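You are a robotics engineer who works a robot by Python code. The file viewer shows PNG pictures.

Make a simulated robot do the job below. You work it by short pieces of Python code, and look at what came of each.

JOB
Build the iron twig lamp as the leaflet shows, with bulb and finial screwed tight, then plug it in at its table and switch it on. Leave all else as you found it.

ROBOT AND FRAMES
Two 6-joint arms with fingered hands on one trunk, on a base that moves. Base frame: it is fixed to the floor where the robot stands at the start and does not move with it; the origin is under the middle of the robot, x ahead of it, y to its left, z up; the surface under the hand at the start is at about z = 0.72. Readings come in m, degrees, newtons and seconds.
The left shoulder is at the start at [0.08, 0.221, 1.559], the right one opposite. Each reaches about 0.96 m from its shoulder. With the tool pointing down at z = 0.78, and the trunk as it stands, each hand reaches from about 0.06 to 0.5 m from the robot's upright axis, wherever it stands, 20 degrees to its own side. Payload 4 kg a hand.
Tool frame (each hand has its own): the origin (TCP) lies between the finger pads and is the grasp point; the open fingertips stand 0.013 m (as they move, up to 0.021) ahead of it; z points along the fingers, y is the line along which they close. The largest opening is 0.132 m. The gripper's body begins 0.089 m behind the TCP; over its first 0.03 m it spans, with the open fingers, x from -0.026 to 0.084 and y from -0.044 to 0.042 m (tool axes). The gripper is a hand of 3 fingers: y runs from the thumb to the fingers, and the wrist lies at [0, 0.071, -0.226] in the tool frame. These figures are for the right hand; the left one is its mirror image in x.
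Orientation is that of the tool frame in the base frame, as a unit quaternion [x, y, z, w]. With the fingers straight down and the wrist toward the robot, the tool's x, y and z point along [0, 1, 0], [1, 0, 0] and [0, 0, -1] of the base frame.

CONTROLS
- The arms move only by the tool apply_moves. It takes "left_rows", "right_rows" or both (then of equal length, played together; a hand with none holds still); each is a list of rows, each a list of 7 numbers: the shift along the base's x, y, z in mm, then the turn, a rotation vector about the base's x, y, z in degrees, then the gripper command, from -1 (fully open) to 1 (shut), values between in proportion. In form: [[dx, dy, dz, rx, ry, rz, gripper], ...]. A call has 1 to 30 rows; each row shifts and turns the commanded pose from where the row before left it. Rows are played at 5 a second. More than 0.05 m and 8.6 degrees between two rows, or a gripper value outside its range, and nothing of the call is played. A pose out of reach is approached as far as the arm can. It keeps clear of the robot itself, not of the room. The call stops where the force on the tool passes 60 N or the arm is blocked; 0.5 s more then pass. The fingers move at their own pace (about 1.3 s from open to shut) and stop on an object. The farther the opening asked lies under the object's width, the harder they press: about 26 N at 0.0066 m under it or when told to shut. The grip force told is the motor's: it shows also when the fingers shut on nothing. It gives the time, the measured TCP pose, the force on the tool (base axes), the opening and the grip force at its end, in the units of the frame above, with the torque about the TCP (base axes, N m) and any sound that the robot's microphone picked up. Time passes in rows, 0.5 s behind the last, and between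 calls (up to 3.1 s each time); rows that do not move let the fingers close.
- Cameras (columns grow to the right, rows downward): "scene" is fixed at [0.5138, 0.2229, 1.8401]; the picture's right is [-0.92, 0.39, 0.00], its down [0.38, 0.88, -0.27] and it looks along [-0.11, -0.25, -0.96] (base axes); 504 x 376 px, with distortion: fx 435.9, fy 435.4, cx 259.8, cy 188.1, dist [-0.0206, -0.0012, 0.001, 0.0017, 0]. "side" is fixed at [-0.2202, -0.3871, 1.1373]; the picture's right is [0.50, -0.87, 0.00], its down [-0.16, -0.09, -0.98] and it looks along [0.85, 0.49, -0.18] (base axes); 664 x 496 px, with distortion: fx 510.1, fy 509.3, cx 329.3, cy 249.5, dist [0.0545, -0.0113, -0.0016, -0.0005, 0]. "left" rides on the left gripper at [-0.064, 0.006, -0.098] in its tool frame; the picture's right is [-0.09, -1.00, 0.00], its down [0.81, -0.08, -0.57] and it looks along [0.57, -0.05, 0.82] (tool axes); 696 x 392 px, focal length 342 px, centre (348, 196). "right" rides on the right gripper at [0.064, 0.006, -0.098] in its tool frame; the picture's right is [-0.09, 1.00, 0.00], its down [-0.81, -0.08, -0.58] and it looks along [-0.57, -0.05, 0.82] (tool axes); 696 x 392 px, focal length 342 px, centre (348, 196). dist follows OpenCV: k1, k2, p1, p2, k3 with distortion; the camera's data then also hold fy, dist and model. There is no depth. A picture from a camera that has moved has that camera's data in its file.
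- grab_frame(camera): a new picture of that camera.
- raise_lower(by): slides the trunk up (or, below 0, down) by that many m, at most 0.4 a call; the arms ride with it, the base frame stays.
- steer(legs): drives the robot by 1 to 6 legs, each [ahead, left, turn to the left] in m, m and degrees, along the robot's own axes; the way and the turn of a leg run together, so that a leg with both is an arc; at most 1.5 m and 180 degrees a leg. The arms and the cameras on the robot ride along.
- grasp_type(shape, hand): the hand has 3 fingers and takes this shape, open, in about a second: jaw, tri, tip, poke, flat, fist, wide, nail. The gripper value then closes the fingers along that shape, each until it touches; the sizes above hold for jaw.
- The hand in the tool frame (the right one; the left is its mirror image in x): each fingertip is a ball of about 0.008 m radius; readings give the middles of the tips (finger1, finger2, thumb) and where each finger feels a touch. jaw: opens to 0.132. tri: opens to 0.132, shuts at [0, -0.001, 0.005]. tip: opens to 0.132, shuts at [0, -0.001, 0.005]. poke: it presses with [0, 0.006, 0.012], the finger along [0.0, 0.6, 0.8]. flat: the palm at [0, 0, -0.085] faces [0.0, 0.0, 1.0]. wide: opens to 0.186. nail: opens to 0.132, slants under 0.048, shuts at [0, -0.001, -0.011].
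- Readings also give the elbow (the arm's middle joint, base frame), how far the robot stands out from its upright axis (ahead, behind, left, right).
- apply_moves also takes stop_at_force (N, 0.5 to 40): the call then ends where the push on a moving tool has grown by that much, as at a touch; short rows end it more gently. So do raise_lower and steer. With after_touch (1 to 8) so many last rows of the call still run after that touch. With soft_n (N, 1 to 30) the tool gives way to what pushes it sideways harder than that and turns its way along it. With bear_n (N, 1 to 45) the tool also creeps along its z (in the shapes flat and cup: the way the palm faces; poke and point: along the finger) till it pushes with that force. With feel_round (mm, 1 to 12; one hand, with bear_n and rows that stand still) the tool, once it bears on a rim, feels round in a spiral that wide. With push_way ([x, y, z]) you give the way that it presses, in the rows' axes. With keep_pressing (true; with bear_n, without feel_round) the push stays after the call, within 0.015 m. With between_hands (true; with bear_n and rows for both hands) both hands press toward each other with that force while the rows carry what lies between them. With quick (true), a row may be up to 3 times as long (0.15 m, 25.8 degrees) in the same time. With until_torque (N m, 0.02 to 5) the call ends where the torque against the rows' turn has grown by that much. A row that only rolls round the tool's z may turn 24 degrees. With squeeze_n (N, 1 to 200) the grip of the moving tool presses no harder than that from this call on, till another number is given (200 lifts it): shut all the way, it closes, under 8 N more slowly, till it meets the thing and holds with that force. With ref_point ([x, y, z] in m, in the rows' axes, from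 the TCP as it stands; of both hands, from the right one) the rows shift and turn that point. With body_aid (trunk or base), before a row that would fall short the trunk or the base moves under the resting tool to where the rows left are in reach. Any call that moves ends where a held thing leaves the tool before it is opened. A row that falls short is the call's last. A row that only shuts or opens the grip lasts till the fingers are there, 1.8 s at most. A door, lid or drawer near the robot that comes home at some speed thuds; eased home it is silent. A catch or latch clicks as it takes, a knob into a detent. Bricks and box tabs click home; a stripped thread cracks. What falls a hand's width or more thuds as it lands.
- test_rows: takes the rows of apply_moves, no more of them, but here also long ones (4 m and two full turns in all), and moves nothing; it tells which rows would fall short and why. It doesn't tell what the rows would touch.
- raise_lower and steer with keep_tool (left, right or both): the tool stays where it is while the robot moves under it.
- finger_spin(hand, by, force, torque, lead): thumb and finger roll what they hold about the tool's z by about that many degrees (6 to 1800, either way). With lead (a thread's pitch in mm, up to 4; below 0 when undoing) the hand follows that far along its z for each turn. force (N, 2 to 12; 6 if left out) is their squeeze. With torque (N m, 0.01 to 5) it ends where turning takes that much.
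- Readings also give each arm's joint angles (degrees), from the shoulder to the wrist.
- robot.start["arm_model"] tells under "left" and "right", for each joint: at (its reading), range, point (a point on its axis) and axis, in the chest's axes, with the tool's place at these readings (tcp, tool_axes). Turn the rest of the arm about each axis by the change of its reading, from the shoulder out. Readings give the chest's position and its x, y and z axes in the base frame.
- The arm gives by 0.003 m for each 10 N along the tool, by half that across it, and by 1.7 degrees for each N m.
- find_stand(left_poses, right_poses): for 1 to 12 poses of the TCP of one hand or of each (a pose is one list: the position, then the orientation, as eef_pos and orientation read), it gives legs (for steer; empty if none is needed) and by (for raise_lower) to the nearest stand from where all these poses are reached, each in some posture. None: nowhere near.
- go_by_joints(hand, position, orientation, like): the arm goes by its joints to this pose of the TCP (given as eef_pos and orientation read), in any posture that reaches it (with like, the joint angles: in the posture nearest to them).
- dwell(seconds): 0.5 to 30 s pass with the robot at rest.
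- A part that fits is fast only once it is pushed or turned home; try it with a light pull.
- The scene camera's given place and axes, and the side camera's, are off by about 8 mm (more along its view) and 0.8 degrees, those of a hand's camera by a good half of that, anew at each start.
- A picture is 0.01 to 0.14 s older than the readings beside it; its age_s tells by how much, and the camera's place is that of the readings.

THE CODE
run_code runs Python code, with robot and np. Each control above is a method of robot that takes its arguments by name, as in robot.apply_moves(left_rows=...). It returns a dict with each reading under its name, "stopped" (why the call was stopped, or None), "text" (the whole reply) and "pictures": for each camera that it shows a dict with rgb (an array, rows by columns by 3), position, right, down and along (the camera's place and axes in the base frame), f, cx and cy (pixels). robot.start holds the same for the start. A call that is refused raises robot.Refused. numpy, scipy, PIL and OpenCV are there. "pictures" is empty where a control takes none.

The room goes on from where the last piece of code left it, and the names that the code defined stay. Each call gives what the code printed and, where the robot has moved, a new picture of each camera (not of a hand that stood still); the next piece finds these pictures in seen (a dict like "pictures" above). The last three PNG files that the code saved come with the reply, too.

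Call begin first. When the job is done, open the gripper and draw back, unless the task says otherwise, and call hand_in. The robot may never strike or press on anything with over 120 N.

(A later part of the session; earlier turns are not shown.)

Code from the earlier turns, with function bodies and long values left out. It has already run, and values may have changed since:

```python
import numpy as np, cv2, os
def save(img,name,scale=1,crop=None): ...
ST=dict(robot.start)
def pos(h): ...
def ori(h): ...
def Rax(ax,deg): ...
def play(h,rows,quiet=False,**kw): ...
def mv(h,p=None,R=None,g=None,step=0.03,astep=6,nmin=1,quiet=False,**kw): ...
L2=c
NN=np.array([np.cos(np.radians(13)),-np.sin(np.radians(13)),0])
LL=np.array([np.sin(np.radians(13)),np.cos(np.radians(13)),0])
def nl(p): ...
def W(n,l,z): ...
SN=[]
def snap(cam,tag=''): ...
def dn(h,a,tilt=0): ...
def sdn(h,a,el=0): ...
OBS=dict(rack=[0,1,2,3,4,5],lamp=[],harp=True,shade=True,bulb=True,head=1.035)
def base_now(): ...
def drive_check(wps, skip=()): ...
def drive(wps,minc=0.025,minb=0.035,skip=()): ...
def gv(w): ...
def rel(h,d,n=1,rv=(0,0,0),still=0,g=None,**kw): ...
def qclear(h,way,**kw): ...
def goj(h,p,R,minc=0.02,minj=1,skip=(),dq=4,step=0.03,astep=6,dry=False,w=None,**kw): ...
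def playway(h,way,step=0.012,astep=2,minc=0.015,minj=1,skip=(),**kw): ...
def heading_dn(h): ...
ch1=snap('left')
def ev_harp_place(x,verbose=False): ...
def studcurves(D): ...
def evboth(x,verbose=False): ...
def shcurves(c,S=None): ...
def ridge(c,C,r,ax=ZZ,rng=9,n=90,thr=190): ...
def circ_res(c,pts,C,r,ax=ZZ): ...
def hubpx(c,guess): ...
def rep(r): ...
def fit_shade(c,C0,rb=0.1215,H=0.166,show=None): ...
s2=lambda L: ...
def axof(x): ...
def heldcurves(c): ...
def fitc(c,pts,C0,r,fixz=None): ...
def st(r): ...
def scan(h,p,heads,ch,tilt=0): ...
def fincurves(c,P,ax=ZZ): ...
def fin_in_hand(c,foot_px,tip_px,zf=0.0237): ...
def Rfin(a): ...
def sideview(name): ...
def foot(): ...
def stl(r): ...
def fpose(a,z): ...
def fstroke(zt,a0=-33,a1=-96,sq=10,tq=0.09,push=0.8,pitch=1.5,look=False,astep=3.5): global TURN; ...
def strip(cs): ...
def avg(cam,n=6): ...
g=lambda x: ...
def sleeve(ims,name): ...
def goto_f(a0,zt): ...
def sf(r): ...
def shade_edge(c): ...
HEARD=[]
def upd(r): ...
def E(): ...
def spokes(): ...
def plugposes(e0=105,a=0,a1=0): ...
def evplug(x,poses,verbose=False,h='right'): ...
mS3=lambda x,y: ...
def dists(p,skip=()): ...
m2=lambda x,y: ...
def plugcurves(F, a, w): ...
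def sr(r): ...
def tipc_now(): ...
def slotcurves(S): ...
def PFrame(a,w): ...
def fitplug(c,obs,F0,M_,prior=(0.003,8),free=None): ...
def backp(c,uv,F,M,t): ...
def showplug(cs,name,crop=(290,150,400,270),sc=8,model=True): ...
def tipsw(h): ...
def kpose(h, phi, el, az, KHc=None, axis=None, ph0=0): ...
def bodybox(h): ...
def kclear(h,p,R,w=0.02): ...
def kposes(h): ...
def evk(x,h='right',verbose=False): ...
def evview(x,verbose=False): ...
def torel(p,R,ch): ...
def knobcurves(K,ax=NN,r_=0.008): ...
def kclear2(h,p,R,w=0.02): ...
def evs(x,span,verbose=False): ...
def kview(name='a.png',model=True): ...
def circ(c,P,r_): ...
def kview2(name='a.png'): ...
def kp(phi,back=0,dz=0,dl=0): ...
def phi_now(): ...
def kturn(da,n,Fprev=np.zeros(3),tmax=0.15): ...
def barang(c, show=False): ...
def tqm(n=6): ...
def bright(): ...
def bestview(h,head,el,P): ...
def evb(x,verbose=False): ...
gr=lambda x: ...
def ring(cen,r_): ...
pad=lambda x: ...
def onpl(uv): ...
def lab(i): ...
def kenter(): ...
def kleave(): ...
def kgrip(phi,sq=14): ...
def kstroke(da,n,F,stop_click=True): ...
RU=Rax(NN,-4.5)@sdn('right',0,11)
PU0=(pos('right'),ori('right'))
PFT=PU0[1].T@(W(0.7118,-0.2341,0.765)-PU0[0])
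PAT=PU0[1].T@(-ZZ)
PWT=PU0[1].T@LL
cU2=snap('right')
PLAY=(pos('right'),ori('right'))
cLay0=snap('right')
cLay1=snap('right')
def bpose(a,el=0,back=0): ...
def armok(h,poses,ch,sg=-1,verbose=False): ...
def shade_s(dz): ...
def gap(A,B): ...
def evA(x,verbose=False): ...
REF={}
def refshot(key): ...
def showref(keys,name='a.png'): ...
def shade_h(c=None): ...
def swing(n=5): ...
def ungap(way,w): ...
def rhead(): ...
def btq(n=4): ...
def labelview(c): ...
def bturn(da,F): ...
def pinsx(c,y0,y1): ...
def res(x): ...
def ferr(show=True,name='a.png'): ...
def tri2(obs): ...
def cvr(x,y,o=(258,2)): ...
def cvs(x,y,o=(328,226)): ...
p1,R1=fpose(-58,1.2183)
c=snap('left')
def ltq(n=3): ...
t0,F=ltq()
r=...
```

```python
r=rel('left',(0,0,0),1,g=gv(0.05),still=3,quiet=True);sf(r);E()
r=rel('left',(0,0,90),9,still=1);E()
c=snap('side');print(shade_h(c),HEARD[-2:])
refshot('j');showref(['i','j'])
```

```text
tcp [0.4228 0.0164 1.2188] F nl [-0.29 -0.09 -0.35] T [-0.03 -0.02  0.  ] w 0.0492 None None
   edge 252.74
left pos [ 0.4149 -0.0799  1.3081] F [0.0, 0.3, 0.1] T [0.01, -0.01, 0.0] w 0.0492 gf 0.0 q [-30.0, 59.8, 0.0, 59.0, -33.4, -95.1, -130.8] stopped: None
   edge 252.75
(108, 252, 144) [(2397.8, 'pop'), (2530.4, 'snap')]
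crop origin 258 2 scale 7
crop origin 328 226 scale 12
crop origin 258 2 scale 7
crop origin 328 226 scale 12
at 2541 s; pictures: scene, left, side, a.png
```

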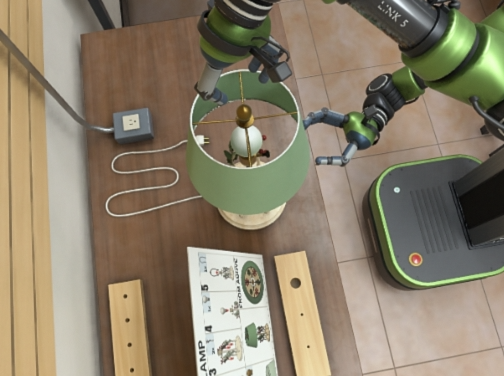

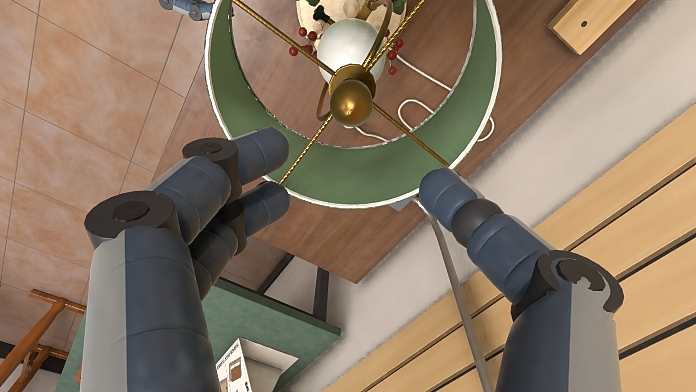

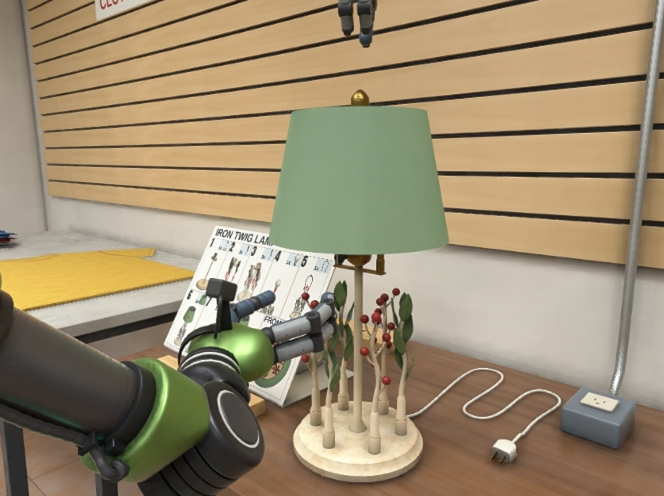

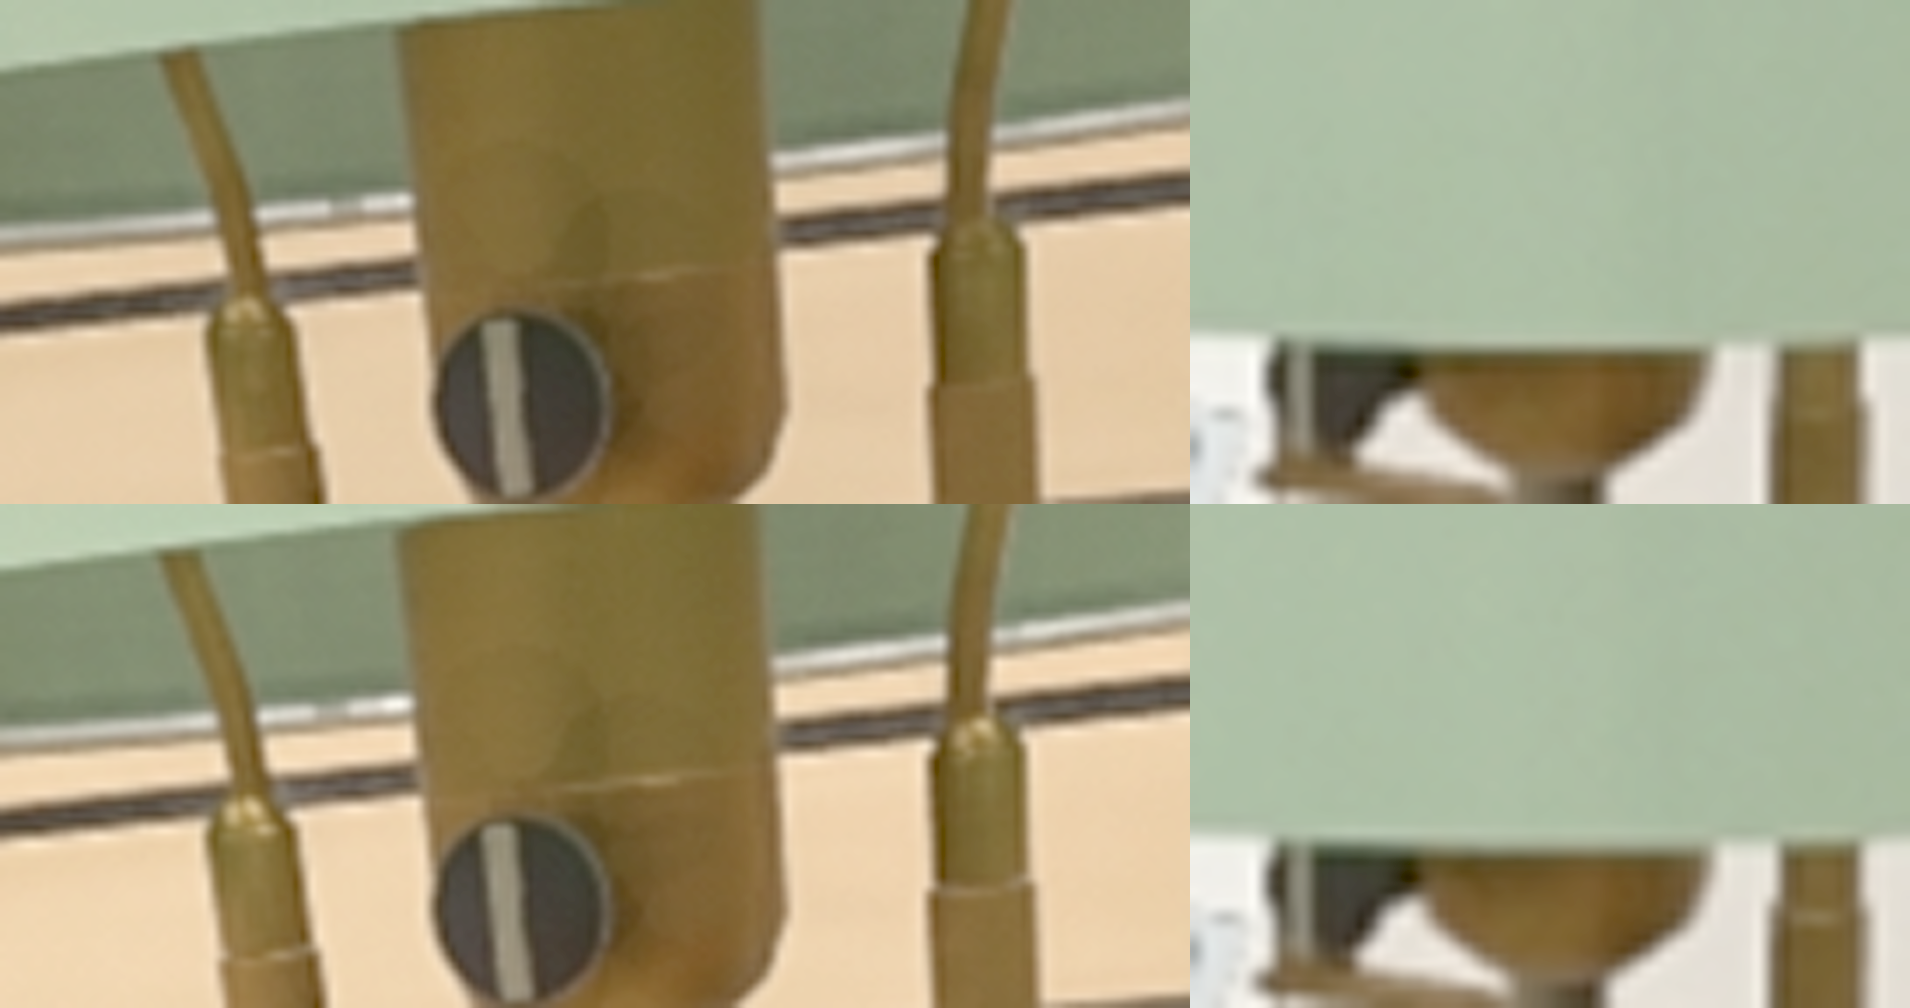

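```python
LC=W(0.47,0.38,0.85)
sc_list=[]
allpics=[(k,v) for k,v in globals().items() if isinstance(v,dict) and 'rgb' in v and 'along' in v]+[('SN%d'%i,v) for i,v in enumerate(SN)]
for k,v in allpics:
    p=np.array(v['position']);d=LC-p;dist=np.linalg.norm(d);ca=d@np.array(v['along'])/dist
    if ca>0.85 and dist<0.45: sc_list.append((round(dist,3),round(ca,2),k,np.round(nl(p),2)))
for s_ in sorted(sc_list,key=lambda t:t[0])[:25]: print(s_)
```

```text
(np.float64(0.234), np.float64(0.86), 'cF0', array([0.29, 0.49, 0.95]))
(np.float64(0.234), np.float64(0.86), 'SN294', array([0.29, 0.49, 0.95]))
(np.float64(0.262), np.float64(0.86), 'ch5', array([0.34, 0.44, 1.07]))
(np.float64(0.262), np.float64(0.86), 'SN194', array([0.34, 0.44, 1.07]))
(np.float64(0.275), np.float64(0.86), 'ch3', array([0.34, 0.44, 1.08]))
(np.float64(0.275), np.float64(0.86), 'SN187', array([0.34, 0.44, 1.08]))
(np.float64(0.299), np.float64(0.89), 'ch2', array([0.17, 0.42, 0.85]))
(np.float64(0.299), np.float64(0.89), 'SN186', array([0.17, 0.42, 0.85]))
(np.float64(0.313), np.float64(1.0), 'ch1', array([0.18, 0.38, 0.96]))
(np.float64(0.313), np.float64(1.0), 'SN185', array([0.18, 0.38, 0.96]))
(np.float64(0.316), np.float64(0.95), 'L2', array([0.37, 0.29, 1.13]))
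(np.float64(0.316), np.float64(0.95), 'SN1', array([0.37, 0.29, 1.13]))
(np.float64(0.343), np.float64(0.98), 'L1', array([0.32, 0.41, 1.16]))
(np.float64(0.343), np.float64(0.98), 'SN0', array([0.32, 0.41, 1.16]))
(np.float64(0.355), np.float64(0.88), 'SN504', array([0.38, 0.33, 1.19]))
(np.float64(0.377), np.float64(0.88), 'SN17', array([0.28, 0.22, 1.13]))
(np.float64(0.381), np.float64(0.89), 'SN19', array([0.26, 0.22, 1.13]))
(np.float64(0.382), np.float64(0.9), 'SN15', array([0.27, 0.23, 1.14]))
(np.float64(0.383), np.float64(0.88), 'SN18', array([0.27, 0.21, 1.13]))
(np.float64(0.384), np.float64(0.88), 'SN16', array([0.28, 0.22, 1.14]))
(np.float64(0.387), np.float64(0.9), 'SN14', array([0.26, 0.22, 1.14]))
(np.float64(0.388), np.float64(0.9), 'Lc', array([0.26, 0.23, 1.14]))
(np.float64(0.388), np.float64(0.9), 'SN22', array([0.26, 0.23, 1.14]))
(np.float64(0.389), np.float64(0.9), 'SN20', array([0.26, 0.22, 1.14]))
(np.float64(0.398), np.float64(0.86), 'SN21', array([0.27, 0.19, 1.14]))
at 2541 s; pictures: none, as the robot has not moved
```

```python
save(ch1['rgb'],'a.png',2.4)
save(L2['rgb'],'b.png',2.4)
c=snap('right');save(g(c['rgb']),'c.png',2)
```

```text
at 2541 s; pictures: a.png, b.png, c.png
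```

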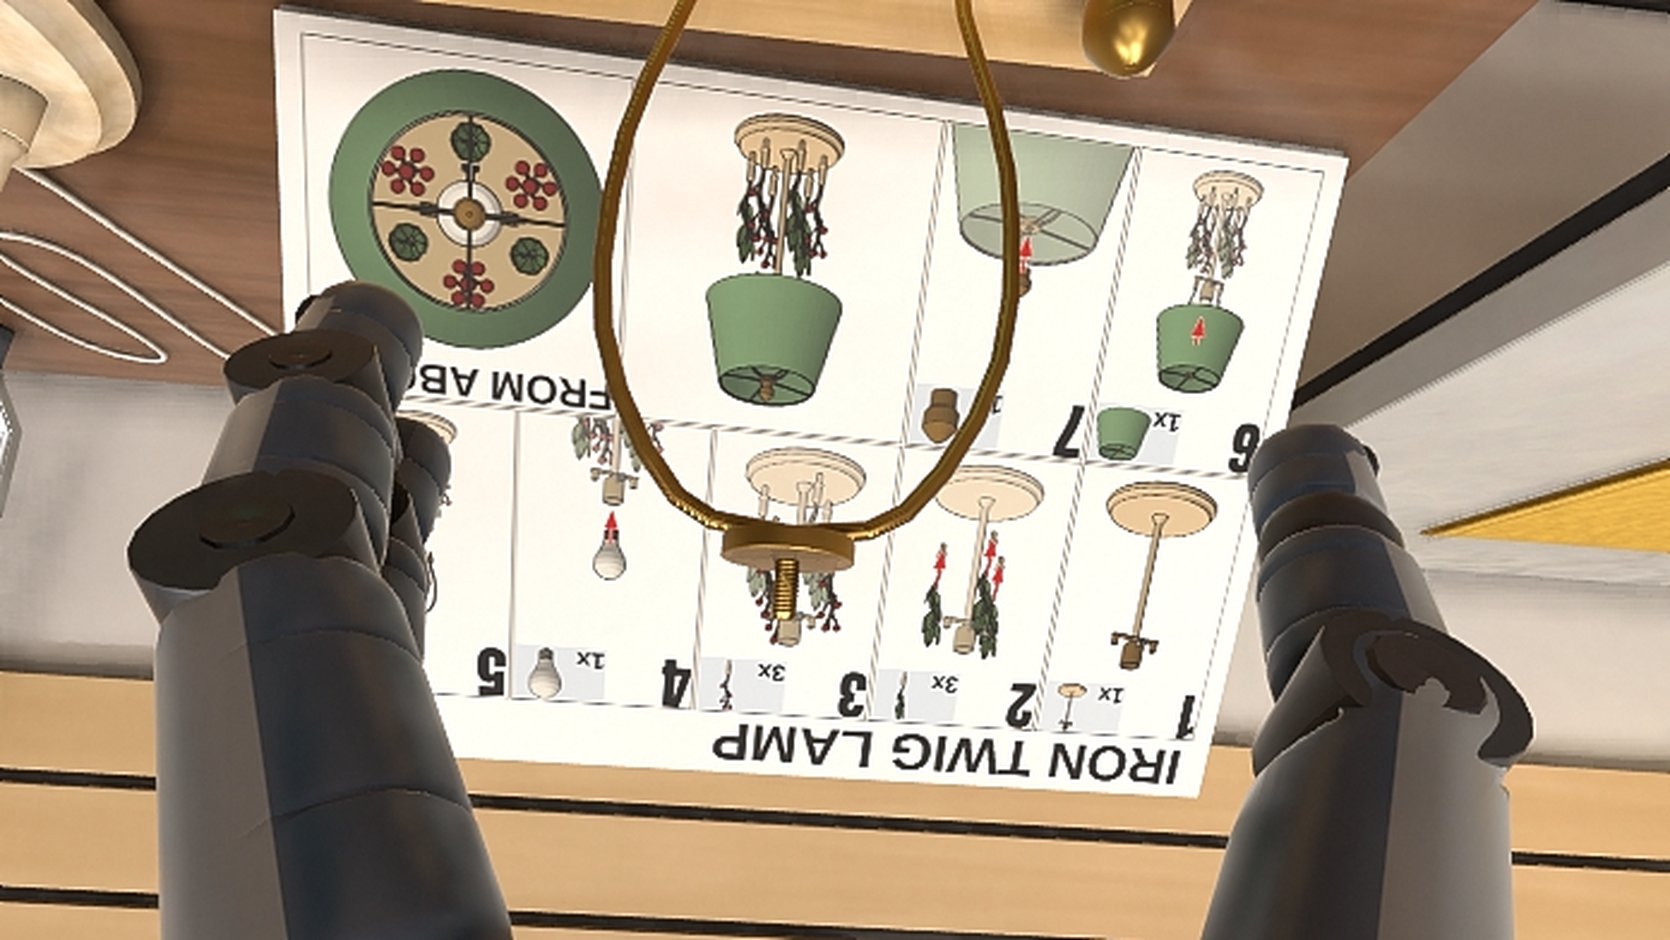

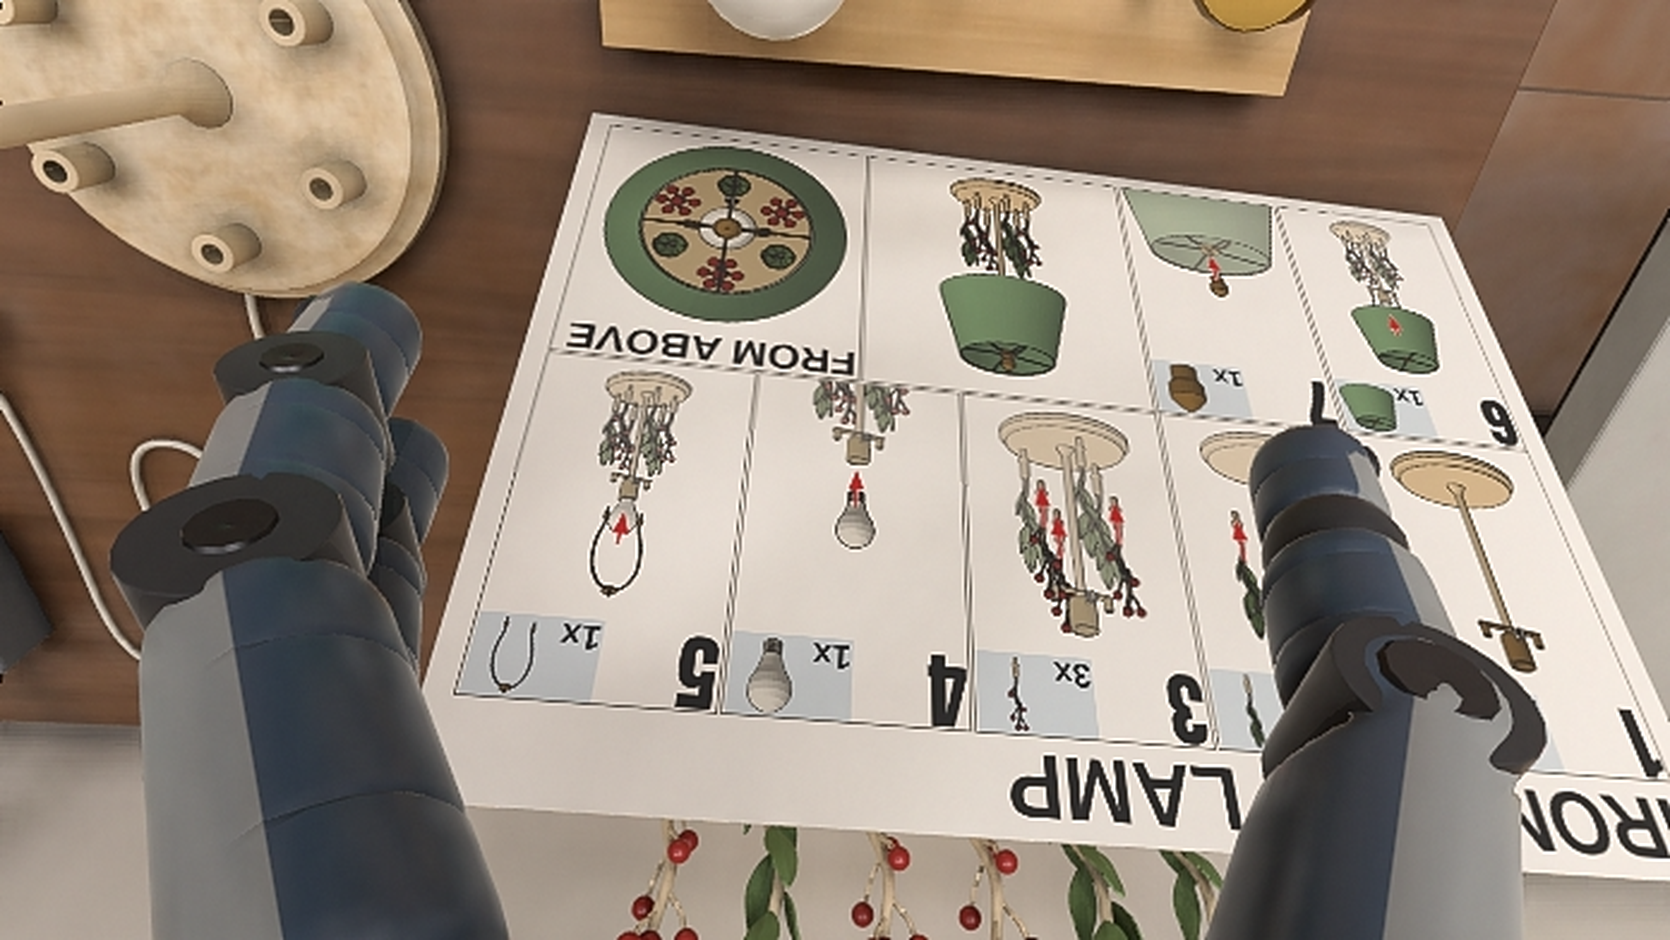

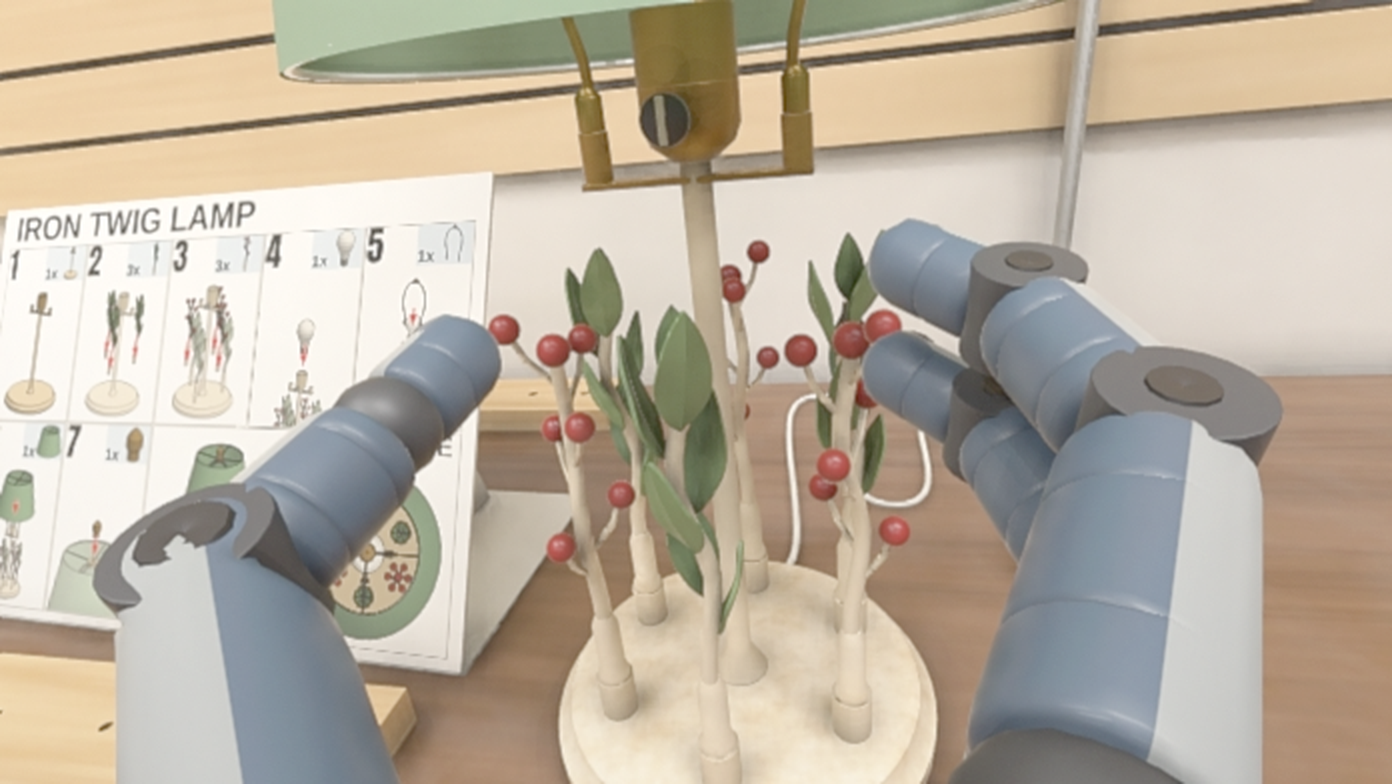

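```python
print(list(OBS.keys()))
print(base_now(),ST['chest position'])
print(goj('left',W(0.22,0.85,1.35),sdn('left',55,-38),dry=True))
print(nl(PLAY) if not isinstance(PLAY,tuple) else PLAY, nl(PU0) if not isinstance(PU0,tuple) else PU0)
```

```text
['rack', 'lamp', 'harp', 'shade', 'bulb', 'head', 'other', 'lharp', 'lshade']
(np.float64(-0.29066975782202165), np.float64(0.09433123495262487), -0.1999999999999993) [-0.2609, 0.1579, 1.5579]
  -> [0.457 0.058 1.261] q [ -19.   56.    0.   59.  -13.  -89. -120.] jm 26 jump 2 | body 0.122 ('lshade', 3) | fing 0.030 ('finial', 17) 
  -> [0.474 0.087 1.248] q [ -12.   52.    0.   61.   -1.  -85. -113.] jm 29 jump 2 | body 0.109 ('lshade', 3) | fing 0.031 ('lshade', 34) 
  -> [0.22 0.85 1.35] q [ 58.  20.   0.  74. 122. -52. -44.] jm 42 jump 1 | body 0.318 ('other', 12) | fing 0.473 ('grey', 16)
  clear 0.034 jm 21
(0.03404112518028041, 21.36233585030152)
(array([ 0.4951, -0.2773,  0.7354]), array([[ 0.9818, -0.1476, -0.1192],
       [-0.1472, -0.989 ,  0.0129],
       [-0.1198,  0.0049, -0.9928]])) (array([ 0.6379, -0.3853,  0.7836]), array([[ 0.2031, -0.2307,  0.9516],
       [ 0.0278, -0.9701, -0.2411],
       [ 0.9788,  0.0755, -0.1906]]))
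at 2541 s; pictures: none, as the robot has not moved
```

```python
playway('left',[(W(0.42,0.03,1.385),ori('left')),(W(0.43,0.22,1.41),dn('left',-35,0))],step=0.02,astep=4,minc=0.04)
c,m=goj('left',W(0.22,0.85,1.35),sdn('left',55,-38),dry=True)
if c>0.07: goj('left',W(0.22,0.85,1.35),sdn('left',55,-38))
print(HEARD[-1:])
```

```text
-> [0.42  0.03  1.385] q [ -29.   66.    0.   60.  -33. -101. -136.] jm 14 jump 2 | body 0.171 ('finial', 0) | fing 0.080 ('finial', 0) 
  -> [0.43 0.22 1.41] q [ -14.   63.    0.   71.  -40. -112. -134.] jm 3 jump 1 | body 0.106 ('stem', 5) | fing 0.134 ('stem', 51)
  clear 0.084 jm 3
left pos [0.4686 0.1185 1.4097] F [-0.3, 0.7, -0.1] T [-0.02, 0.04, 0.01] w 0.0492 gf 0.0 q [-14.0, 62.4, 0.0, 73.2, -40.5, -112.7, -134.6] stopped: None
  -> [0.446 0.233 1.384] q [ -10.   61.    0.   72.  -32. -109. -130.] jm 5 jump 2 | body 0.093 ('stem', 5) | fing 0.130 ('stem', 51) 
  -> [0.484 0.274 1.316] q [   4.   52.    0.   72.   -1.  -97. -113.] jm 17 jump 2 | body 0.021 ('stem', 11) | fing 0.164 ('stem', 16) 
  -> [0.22 0.85 1.35] q [ 58.  20.   0.  74. 122. -53. -44.] jm 42 jump 2 | body 0.318 ('other', 12) | fing 0.473 ('grey', 16)
  clear 0.021 jm 4
[(2530.4, 'snap')]
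at 2545 s; pictures: scene, left, side
```

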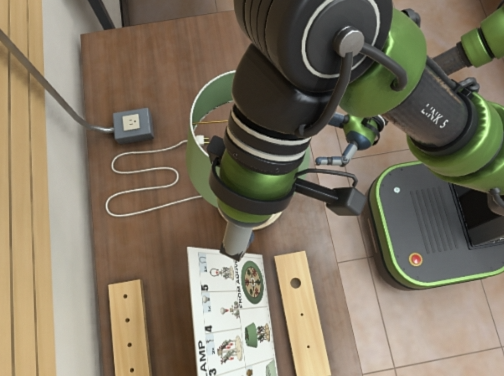

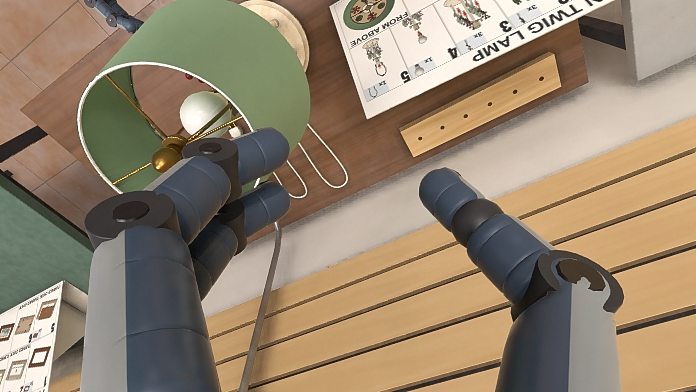

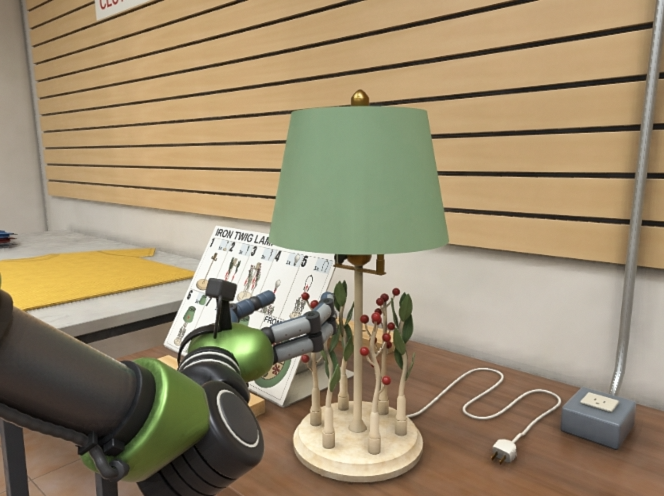

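```python
way=[(W(0.38,0.27,1.27),dn('left',-25,0))]
print(qclear('left',way)[:2])
playway('left',way,step=0.02,astep=4,minc=0.05)
c,m=goj('left',W(0.22,0.85,1.35),sdn('left',55,-38),dry=True)
if c>0.07: goj('left',W(0.22,0.85,1.35),sdn('left',55,-38))
print(HEARD[-1:])
```

```text
-> [0.38 0.27 1.27] q [ -11.   43.    0.   86.  -42. -111. -126.] jm 3 jump 2 | body 0.105 ('stem', 5) | fing 0.136 ('stem', 51)
(0.10543910666803448, 2.608022831205375)
-> [0.38 0.27 1.27] q [ -11.   43.    0.   86.  -42. -111. -126.] jm 3 jump 2 | body 0.105 ('stem', 5) | fing 0.136 ('stem', 51)
  clear 0.105 jm 3
left pos [0.4303 0.1779 1.2702] F [0.3, -0.5, 0.2] T [0.0, 0.0, 0.01] w 0.0492 gf 0.0 q [-10.9, 42.3, 0.0, 87.3, -42.1, -111.6, -126.0] stopped: None
  -> [0.392 0.278 1.252] q [  -7.   42.    0.   85.  -34. -108. -122.] jm 6 jump 2 | body 0.144 ('stem', 11) | fing 0.141 ('lshade', 0) 
  -> [0.422 0.293 1.218] q [   2.   39.    0.   84.  -11. -100. -110.] jm 14 jump 2 | body 0.115 ('stem', 11) | fing 0.148 ('lshade', 0) 
  -> [0.22 0.85 1.35] q [ 58.  20.   0.  74. 122. -52. -44.] jm 42 jump 2 | body 0.318 ('other', 12) | fing 0.473 ('grey', 16)
  clear 0.115 jm 5
  -> [0.392 0.278 1.252] q [  -7.   42.    0.   85.  -34. -108. -122.] jm 6 jump 2 | body 0.144 ('stem', 11) | fing 0.141 ('lshade', 0) 
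  -> [0.422 0.293 1.218] q [   2.   39.    0.   84.  -11. -100. -110.] jm 14 jump 2 | body 0.115 ('stem', 11) | fing 0.148 ('lshade', 0) 
  -> [0.22 0.85 1.35] q [ 58.  20.   0.  74. 122. -52. -44.] jm 42 jump 2 | body 0.318 ('other', 12) | fing 0.473 ('grey', 16)
  clear 0.115 jm 5
left pos [0.4059 0.7782 1.3482] F [1.8, -0.1, 0.2] T [0.0, -0.01, 0.01] w 0.0495 gf 0.1 q [58.0, 19.5, 0.0, 75.6, 122.0, -52.3, -43.4] stopped: None
[(2530.4, 'snap')]
at 2559 s; pictures: scene, left, side
```

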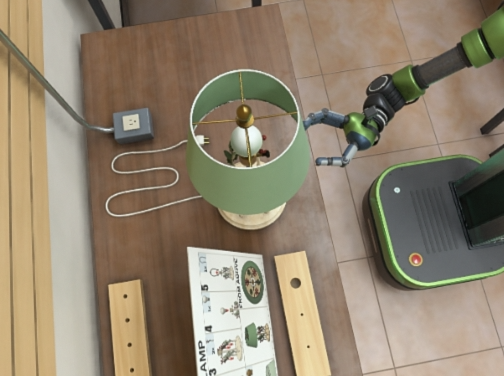

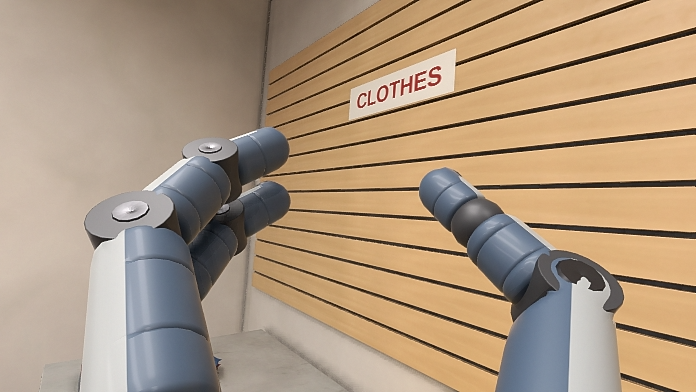

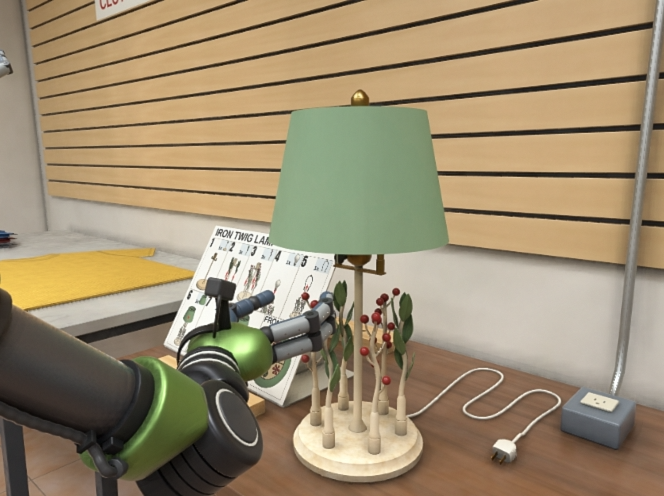

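```python
print(nl(pos('right')),ST['chest position'])
n0,l0,h0=base_now()
print(drive_check([(-0.295,-0.137,h0,0),(-0.295,-0.137,5.4,0),(-0.295,-0.137,5.4,-0.054)]))
print(drive_check([(n0,l0,h0,-0.054),(-0.295,-0.137,h0,-0.054),(-0.295,-0.137,5.4,-0.054)]))
```

```text
[ 0.2741 -0.0072  0.9738] [-0.2619, 0.1613, 1.5606]
  drive [-0.295 -0.137 -0.2    0.   ] base 0.145 [('0.357', 'stem', 43), ('0.050', 'lshade', 0), ('0.436', 'rear', 3)]
  drive [-0.295 -0.137  5.4    0.   ] base 0.133 [('0.386', 'grey', 63), ('0.101', 'lshade', 34), ('0.436', 'rear', 3)]
  drive [-0.295 -0.137  5.4   -0.054] base 0.133 [('0.340', 'grey', 63), ('0.117', 'lshade', 34), ('0.396', 'rear', 3)]
(0.0501955402445915, np.float64(0.13327174548932308))
  drive [-0.2907  0.0943 -0.2    -0.054 ] base 0.149 [('0.306', 'grey', 63), ('0.055', 'ltw3', 34), ('0.400', 'rear', 3)]
  drive [-0.295 -0.137 -0.2   -0.054] base 0.145 [('0.306', 'grey', 63), ('0.053', 'ltw3', 34), ('0.397', 'rear', 3)]
  drive [-0.295 -0.137  5.4   -0.054] base 0.133 [('0.336', 'grey', 63), ('0.122', 'ltw4', 34), ('0.396', 'rear', 3)]
(0.05272278206076598, np.float64(0.13327174548932308))
at 2559 s; pictures: none, as the robot has not moved
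```

```python
playway('right',[(pos('right')-0.03*NN,ori('right'))])
n0,l0,h0=base_now()
drive([(-0.295,-0.137,h0,0),(-0.295,-0.137,5.4,0),(-0.295,-0.137,5.4,-0.054)])
print(nl(pos('right')),HEARD[-1:])
print(goj('right',W(0.345,-0.232,0.91),sdn('right',0,11),dry=True))
```

```text
-> [ 0.244 -0.007  0.974] q [ -2.  -1.   0.  49. 127. -68. -60.] jm 26 jump 3 | body 0.133 ('lshade', 3) | fing 0.052 ('lshade', 0)
  clear 0.056 jm 26
right pos [ 0.2376 -0.0634  0.9731] F [0.3, -0.4, 0.5] T [-0.01, -0.03, 0.0] w 0.0698 gf 0.1 q [-1.8, -2.5, 0.0, 50.8, 126.1, -67.8, -59.9] stopped: None
  drive [-0.295 -0.137 -0.2    0.   ] base 0.145 [('0.357', 'stem', 43), ('0.069', 'lshade', 0), ('0.436', 'rear', 3)]
  drive [-0.295 -0.137  5.4    0.   ] base 0.133 [('0.386', 'grey', 63), ('0.121', 'lshade', 34), ('0.436', 'rear', 3)]
  drive [-0.295 -0.137  5.4   -0.054] base 0.133 [('0.340', 'grey', 63), ('0.135', 'lshade', 34), ('0.396', 'rear', 3)]
base [-0.297 -0.134  5.5  ] chest z 1.5057
[ 0.2476 -0.1841  0.9184] [(2530.4, 'snap')]
  -> [ 0.272 -0.186  0.91 ] q [ -2.  -2.   0.  53. 123. -61. -52.] jm 25 jump 2 | body 0.158 ('table', 0) | fing 0.127 ('ltw4', 34) 
  -> [ 0.326 -0.213  0.904] q [ -2.  -1.   0.  63. 115. -43. -32.] jm 26 jump 2 | body 0.165 ('table', 2) | fing 0.105 ('ltw4', 38) 
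  -> [ 0.345 -0.232  0.91 ] q [ -2.  -1.   0.  66. 112. -35. -24.] jm 26 jump 2 | body 0.158 ('lshade', 3) | fing 0.108 ('ltw4', 38)
  clear 0.109 jm 25
(0.10934537601781129, np.float64(25.37671718824339))
at 2566 s; pictures: scene, right, left, side
```

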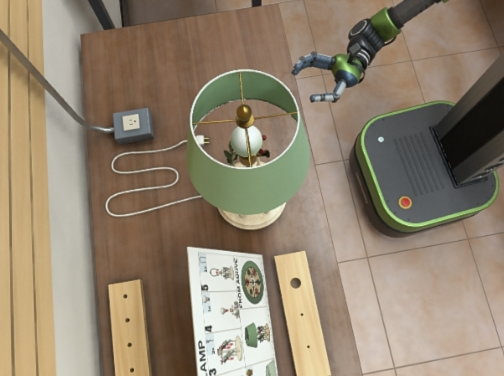

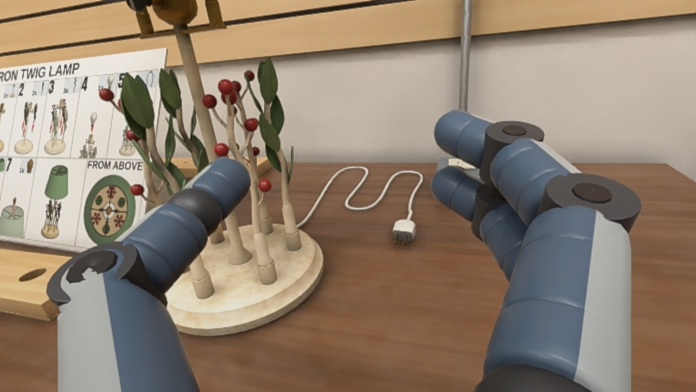

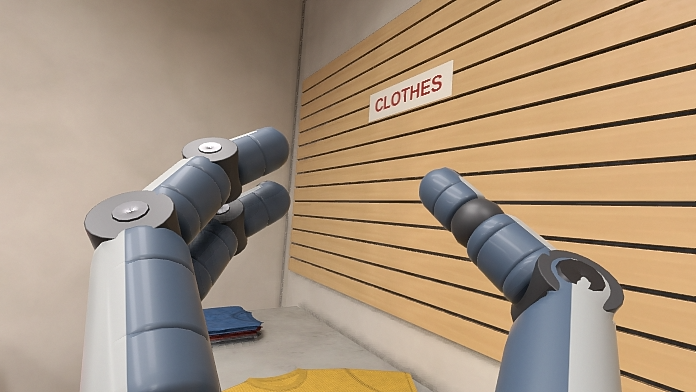

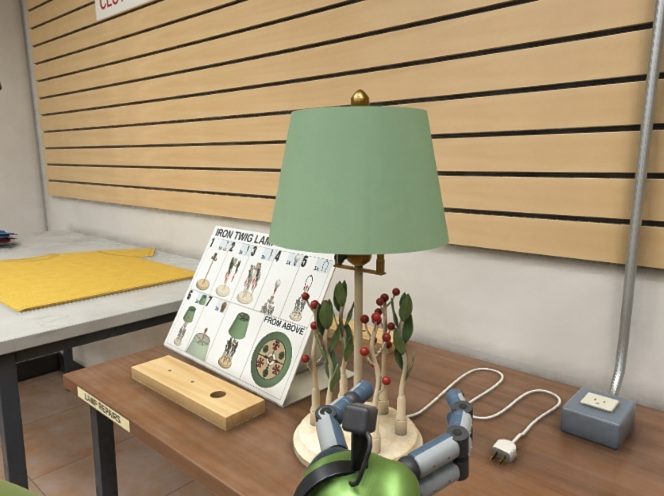

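```python
goj('right',W(0.345,-0.232,0.91),sdn('right',0,11))
n0,l0,h0=base_now()
print(drive_check([(0.025,-0.138,h0,0),(0.025,-0.138,h0,-0.08)]))
print(nl(PLAY[0]),nl(PU0[0]))
```

```text
-> [ 0.272 -0.186  0.91 ] q [ -2.  -2.   0.  53. 123. -61. -52.] jm 25 jump 2 | body 0.158 ('table', 0) | fing 0.127 ('ltw4', 34) 
  -> [ 0.326 -0.213  0.904] q [ -2.  -1.   0.  63. 115. -43. -32.] jm 26 jump 2 | body 0.165 ('table', 2) | fing 0.105 ('ltw4', 38) 
  -> [ 0.345 -0.232  0.91 ] q [ -2.  -1.   0.  66. 112. -35. -24.] jm 26 jump 2 | body 0.158 ('lshade', 3) | fing 0.108 ('ltw4', 38)
  clear 0.109 jm 25
right pos [ 0.2837 -0.3018  0.9109] F [0.3, 0.6, 0.4] T [0.0, 0.02, 0.01] w 0.0698 gf 0.1 q [-2.0, -1.8, 0.0, 67.3, 112.1, -35.5, -24.6] stopped: None
  drive [ 0.025 -0.138  5.5    0.   ] base 0.129 [('0.172', 'lshade', 75), ('0.091', 'ltw4', 43), ('0.251', 'lshade', 3)]
  drive [ 0.025 -0.138  5.5   -0.08 ] base 0.129 [('0.155', 'lshade', 75), ('0.041', 'outlet', 17), ('0.223', 'lshade', 3)]
(0.040619011817215604, np.float64(0.12867751912738898))
[ 0.5448 -0.1588  0.7354] [ 0.7082 -0.2319  0.7836]
at 2568 s; pictures: scene, right, side
```

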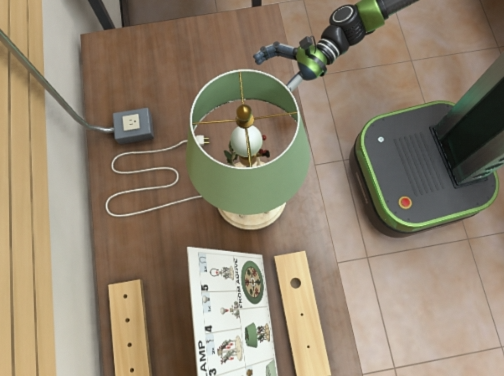

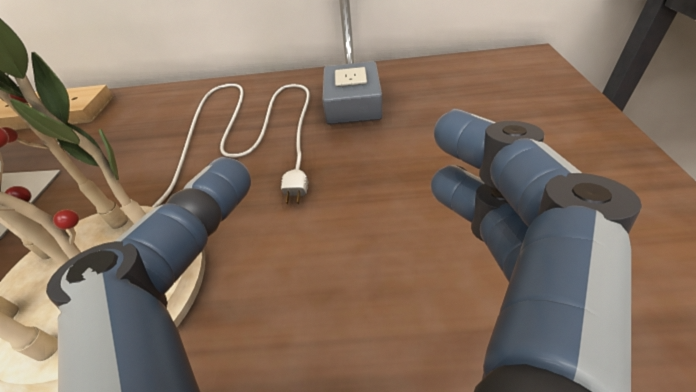

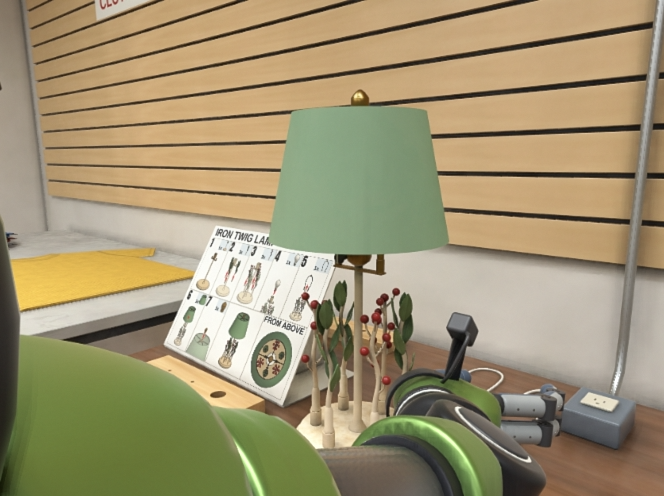

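```python
n0,l0,h0=base_now()
drive([(0.025,-0.138,h0,0),(0.025,-0.138,h0,-0.08)])
print(nl(pos('right')),HEARD[-1:])
pU=PLAY[0]+[0,0,0.06]
wayp=[(W(0.64,-0.225,0.86),Rax(LL,25)@RU),(W(0.58,-0.19,0.84),Rax(LL,60)@RU),(pU,PLAY[1])]
print(qclear('right',wayp)[:2])
```

```text
drive [ 0.025 -0.138  5.5    0.   ] base 0.129 [('0.172', 'lshade', 75), ('0.091', 'ltw4', 43), ('0.251', 'lshade', 3)]
  drive [ 0.025 -0.138  5.5   -0.08 ] base 0.129 [('0.155', 'lshade', 75), ('0.041', 'outlet', 17), ('0.223', 'lshade', 3)]
base [ 0.025 -0.138  5.4  ] chest z 1.4264
[ 0.6663 -0.2333  0.8331] [(2530.4, 'snap')]
-> [ 0.64  -0.225  0.86 ] q [ -4.  -5.   0.  93.  48. -44.  53.] jm 21 jump 11 | body 0.110 ('outlet', 1) | fing 0.046 ('outlet', 17) 
  -> [ 0.545 -0.159  0.795] q [ -9.  15.   0.  72.  40. -86. 101.] jm 29 jump 4 | body 0.083 ('ltw5', 5) | fing 0.061 ('table', 0)
(0.050429412891912884, np.float64(21.29518464104558))
at 2572 s; pictures: scene, right, left, side
```

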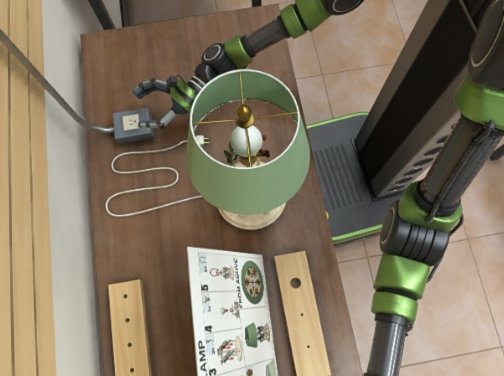

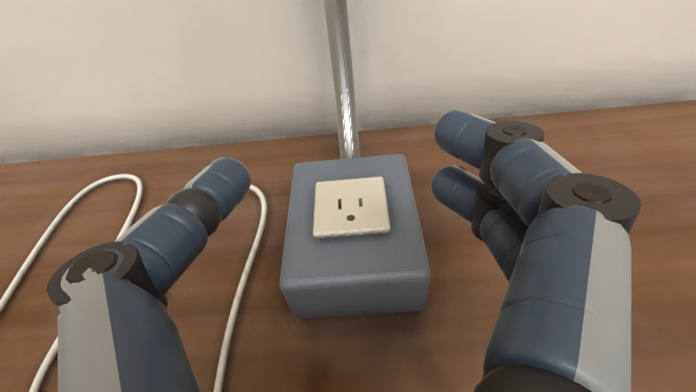

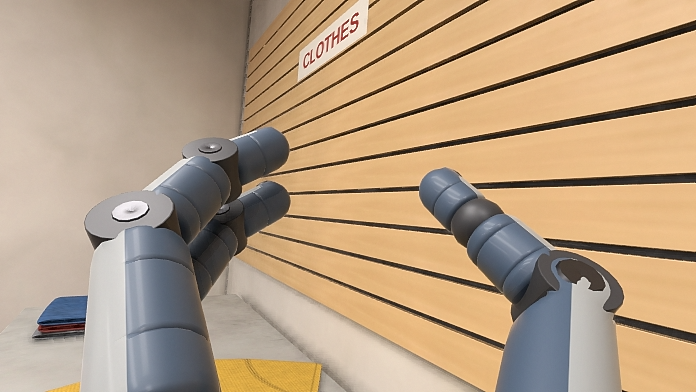

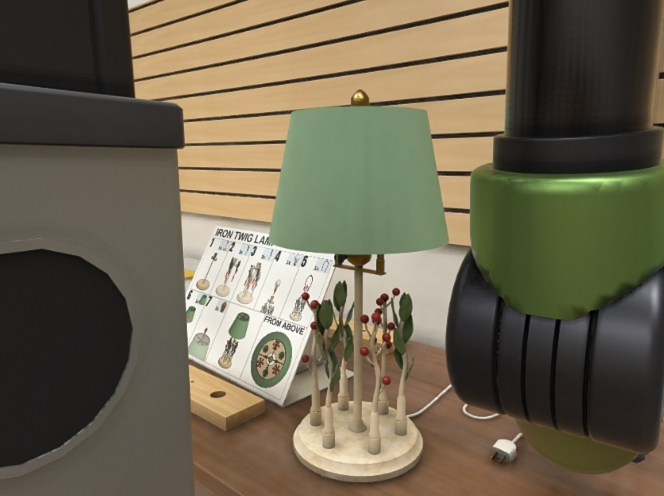

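```python
r=play('right',[[0,0,0,0,0,0,gv(0.046)]]*2,quiet=True)
playway('right',wayp,step=0.015,astep=4)
rel('right',(0,0,-35),4,still=1)
cN0=snap('right')
for k in ('cLay0','cLay1','cU0','cU1','cU2','cI0','cI1','cI2'):
    v=globals()[k];print(k,np.round(nl(v['tp']),4),np.round(nl(v['tR'][:,2]),3))
print(np.round(nl(cN0['tp']),4),PFT,PAT,PWT)
save(np.vstack([np.hstack([g(cLay0['rgb'])[100:330,230:500],g(cLay1['rgb'])[100:330,230:500]]),np.hstack([g(cN0['rgb'])[100:330,230:500],g(cU2['rgb'])[100:330,230:500]])]),'a.png',2.5)
```

```text
-> [ 0.64  -0.225  0.86 ] q [ -4.  -5.   0.  93.  48. -44.  53.] jm 21 jump 11 | body 0.110 ('outlet', 1) | fing 0.046 ('outlet', 17) 
  -> [ 0.545 -0.159  0.795] q [ -9.  15.   0.  72.  40. -86. 101.] jm 29 jump 4 | body 0.083 ('ltw5', 5) | fing 0.061 ('table', 0)
  clear 0.050 jm 21
right pos [ 0.4954 -0.2779  0.7932] F [0.0, 0.1, 0.1] T [0.01, 0.02, 0.0] w 0.0467 gf 0.1 q [-9.4, 13.7, 0.0, 73.9, 40.3, -86.5, 100.8] stopped: None
right pos [ 0.4957 -0.2782  0.758 ] F [0.6, 0.1, 0.0] T [-0.01, -0.03, -0.01] w 0.0467 gf 0.0 q [-9.4, 15.0, 0.0, 66.3, 40.8, -81.6, 96.7] stopped: None
cLay0 [ 0.5448 -0.1588  0.7354] [-0.119 -0.014 -0.993]
cLay1 [ 0.5454 -0.1591  0.7359] [-0.125 -0.017 -0.992]
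cU0 [ 0.7082 -0.2319  0.7836] [ 0.981 -0.021 -0.191]
cU1 [ 0.7088 -0.2316  0.7882] [ 0.981 -0.02  -0.191]
cU2 [ 0.7091 -0.2304  0.8188] [ 0.981 -0.02  -0.191]
cI0 [ 0.7037 -0.2323  0.8322] [ 0.99   0.005 -0.142]
cI1 [ 0.7041 -0.235   0.8116] [ 0.99  -0.    -0.138]
cI2 [ 0.7034 -0.2318  0.8023] [ 0.996 -0.    -0.087]
[ 0.5456 -0.1596  0.758 ] [-0.0177  0.0007  0.0071] [-0.9788 -0.0755  0.1906] [ 0.0728 -0.9971 -0.0209]
at 2580 s; pictures: scene, right, side, a.png
```

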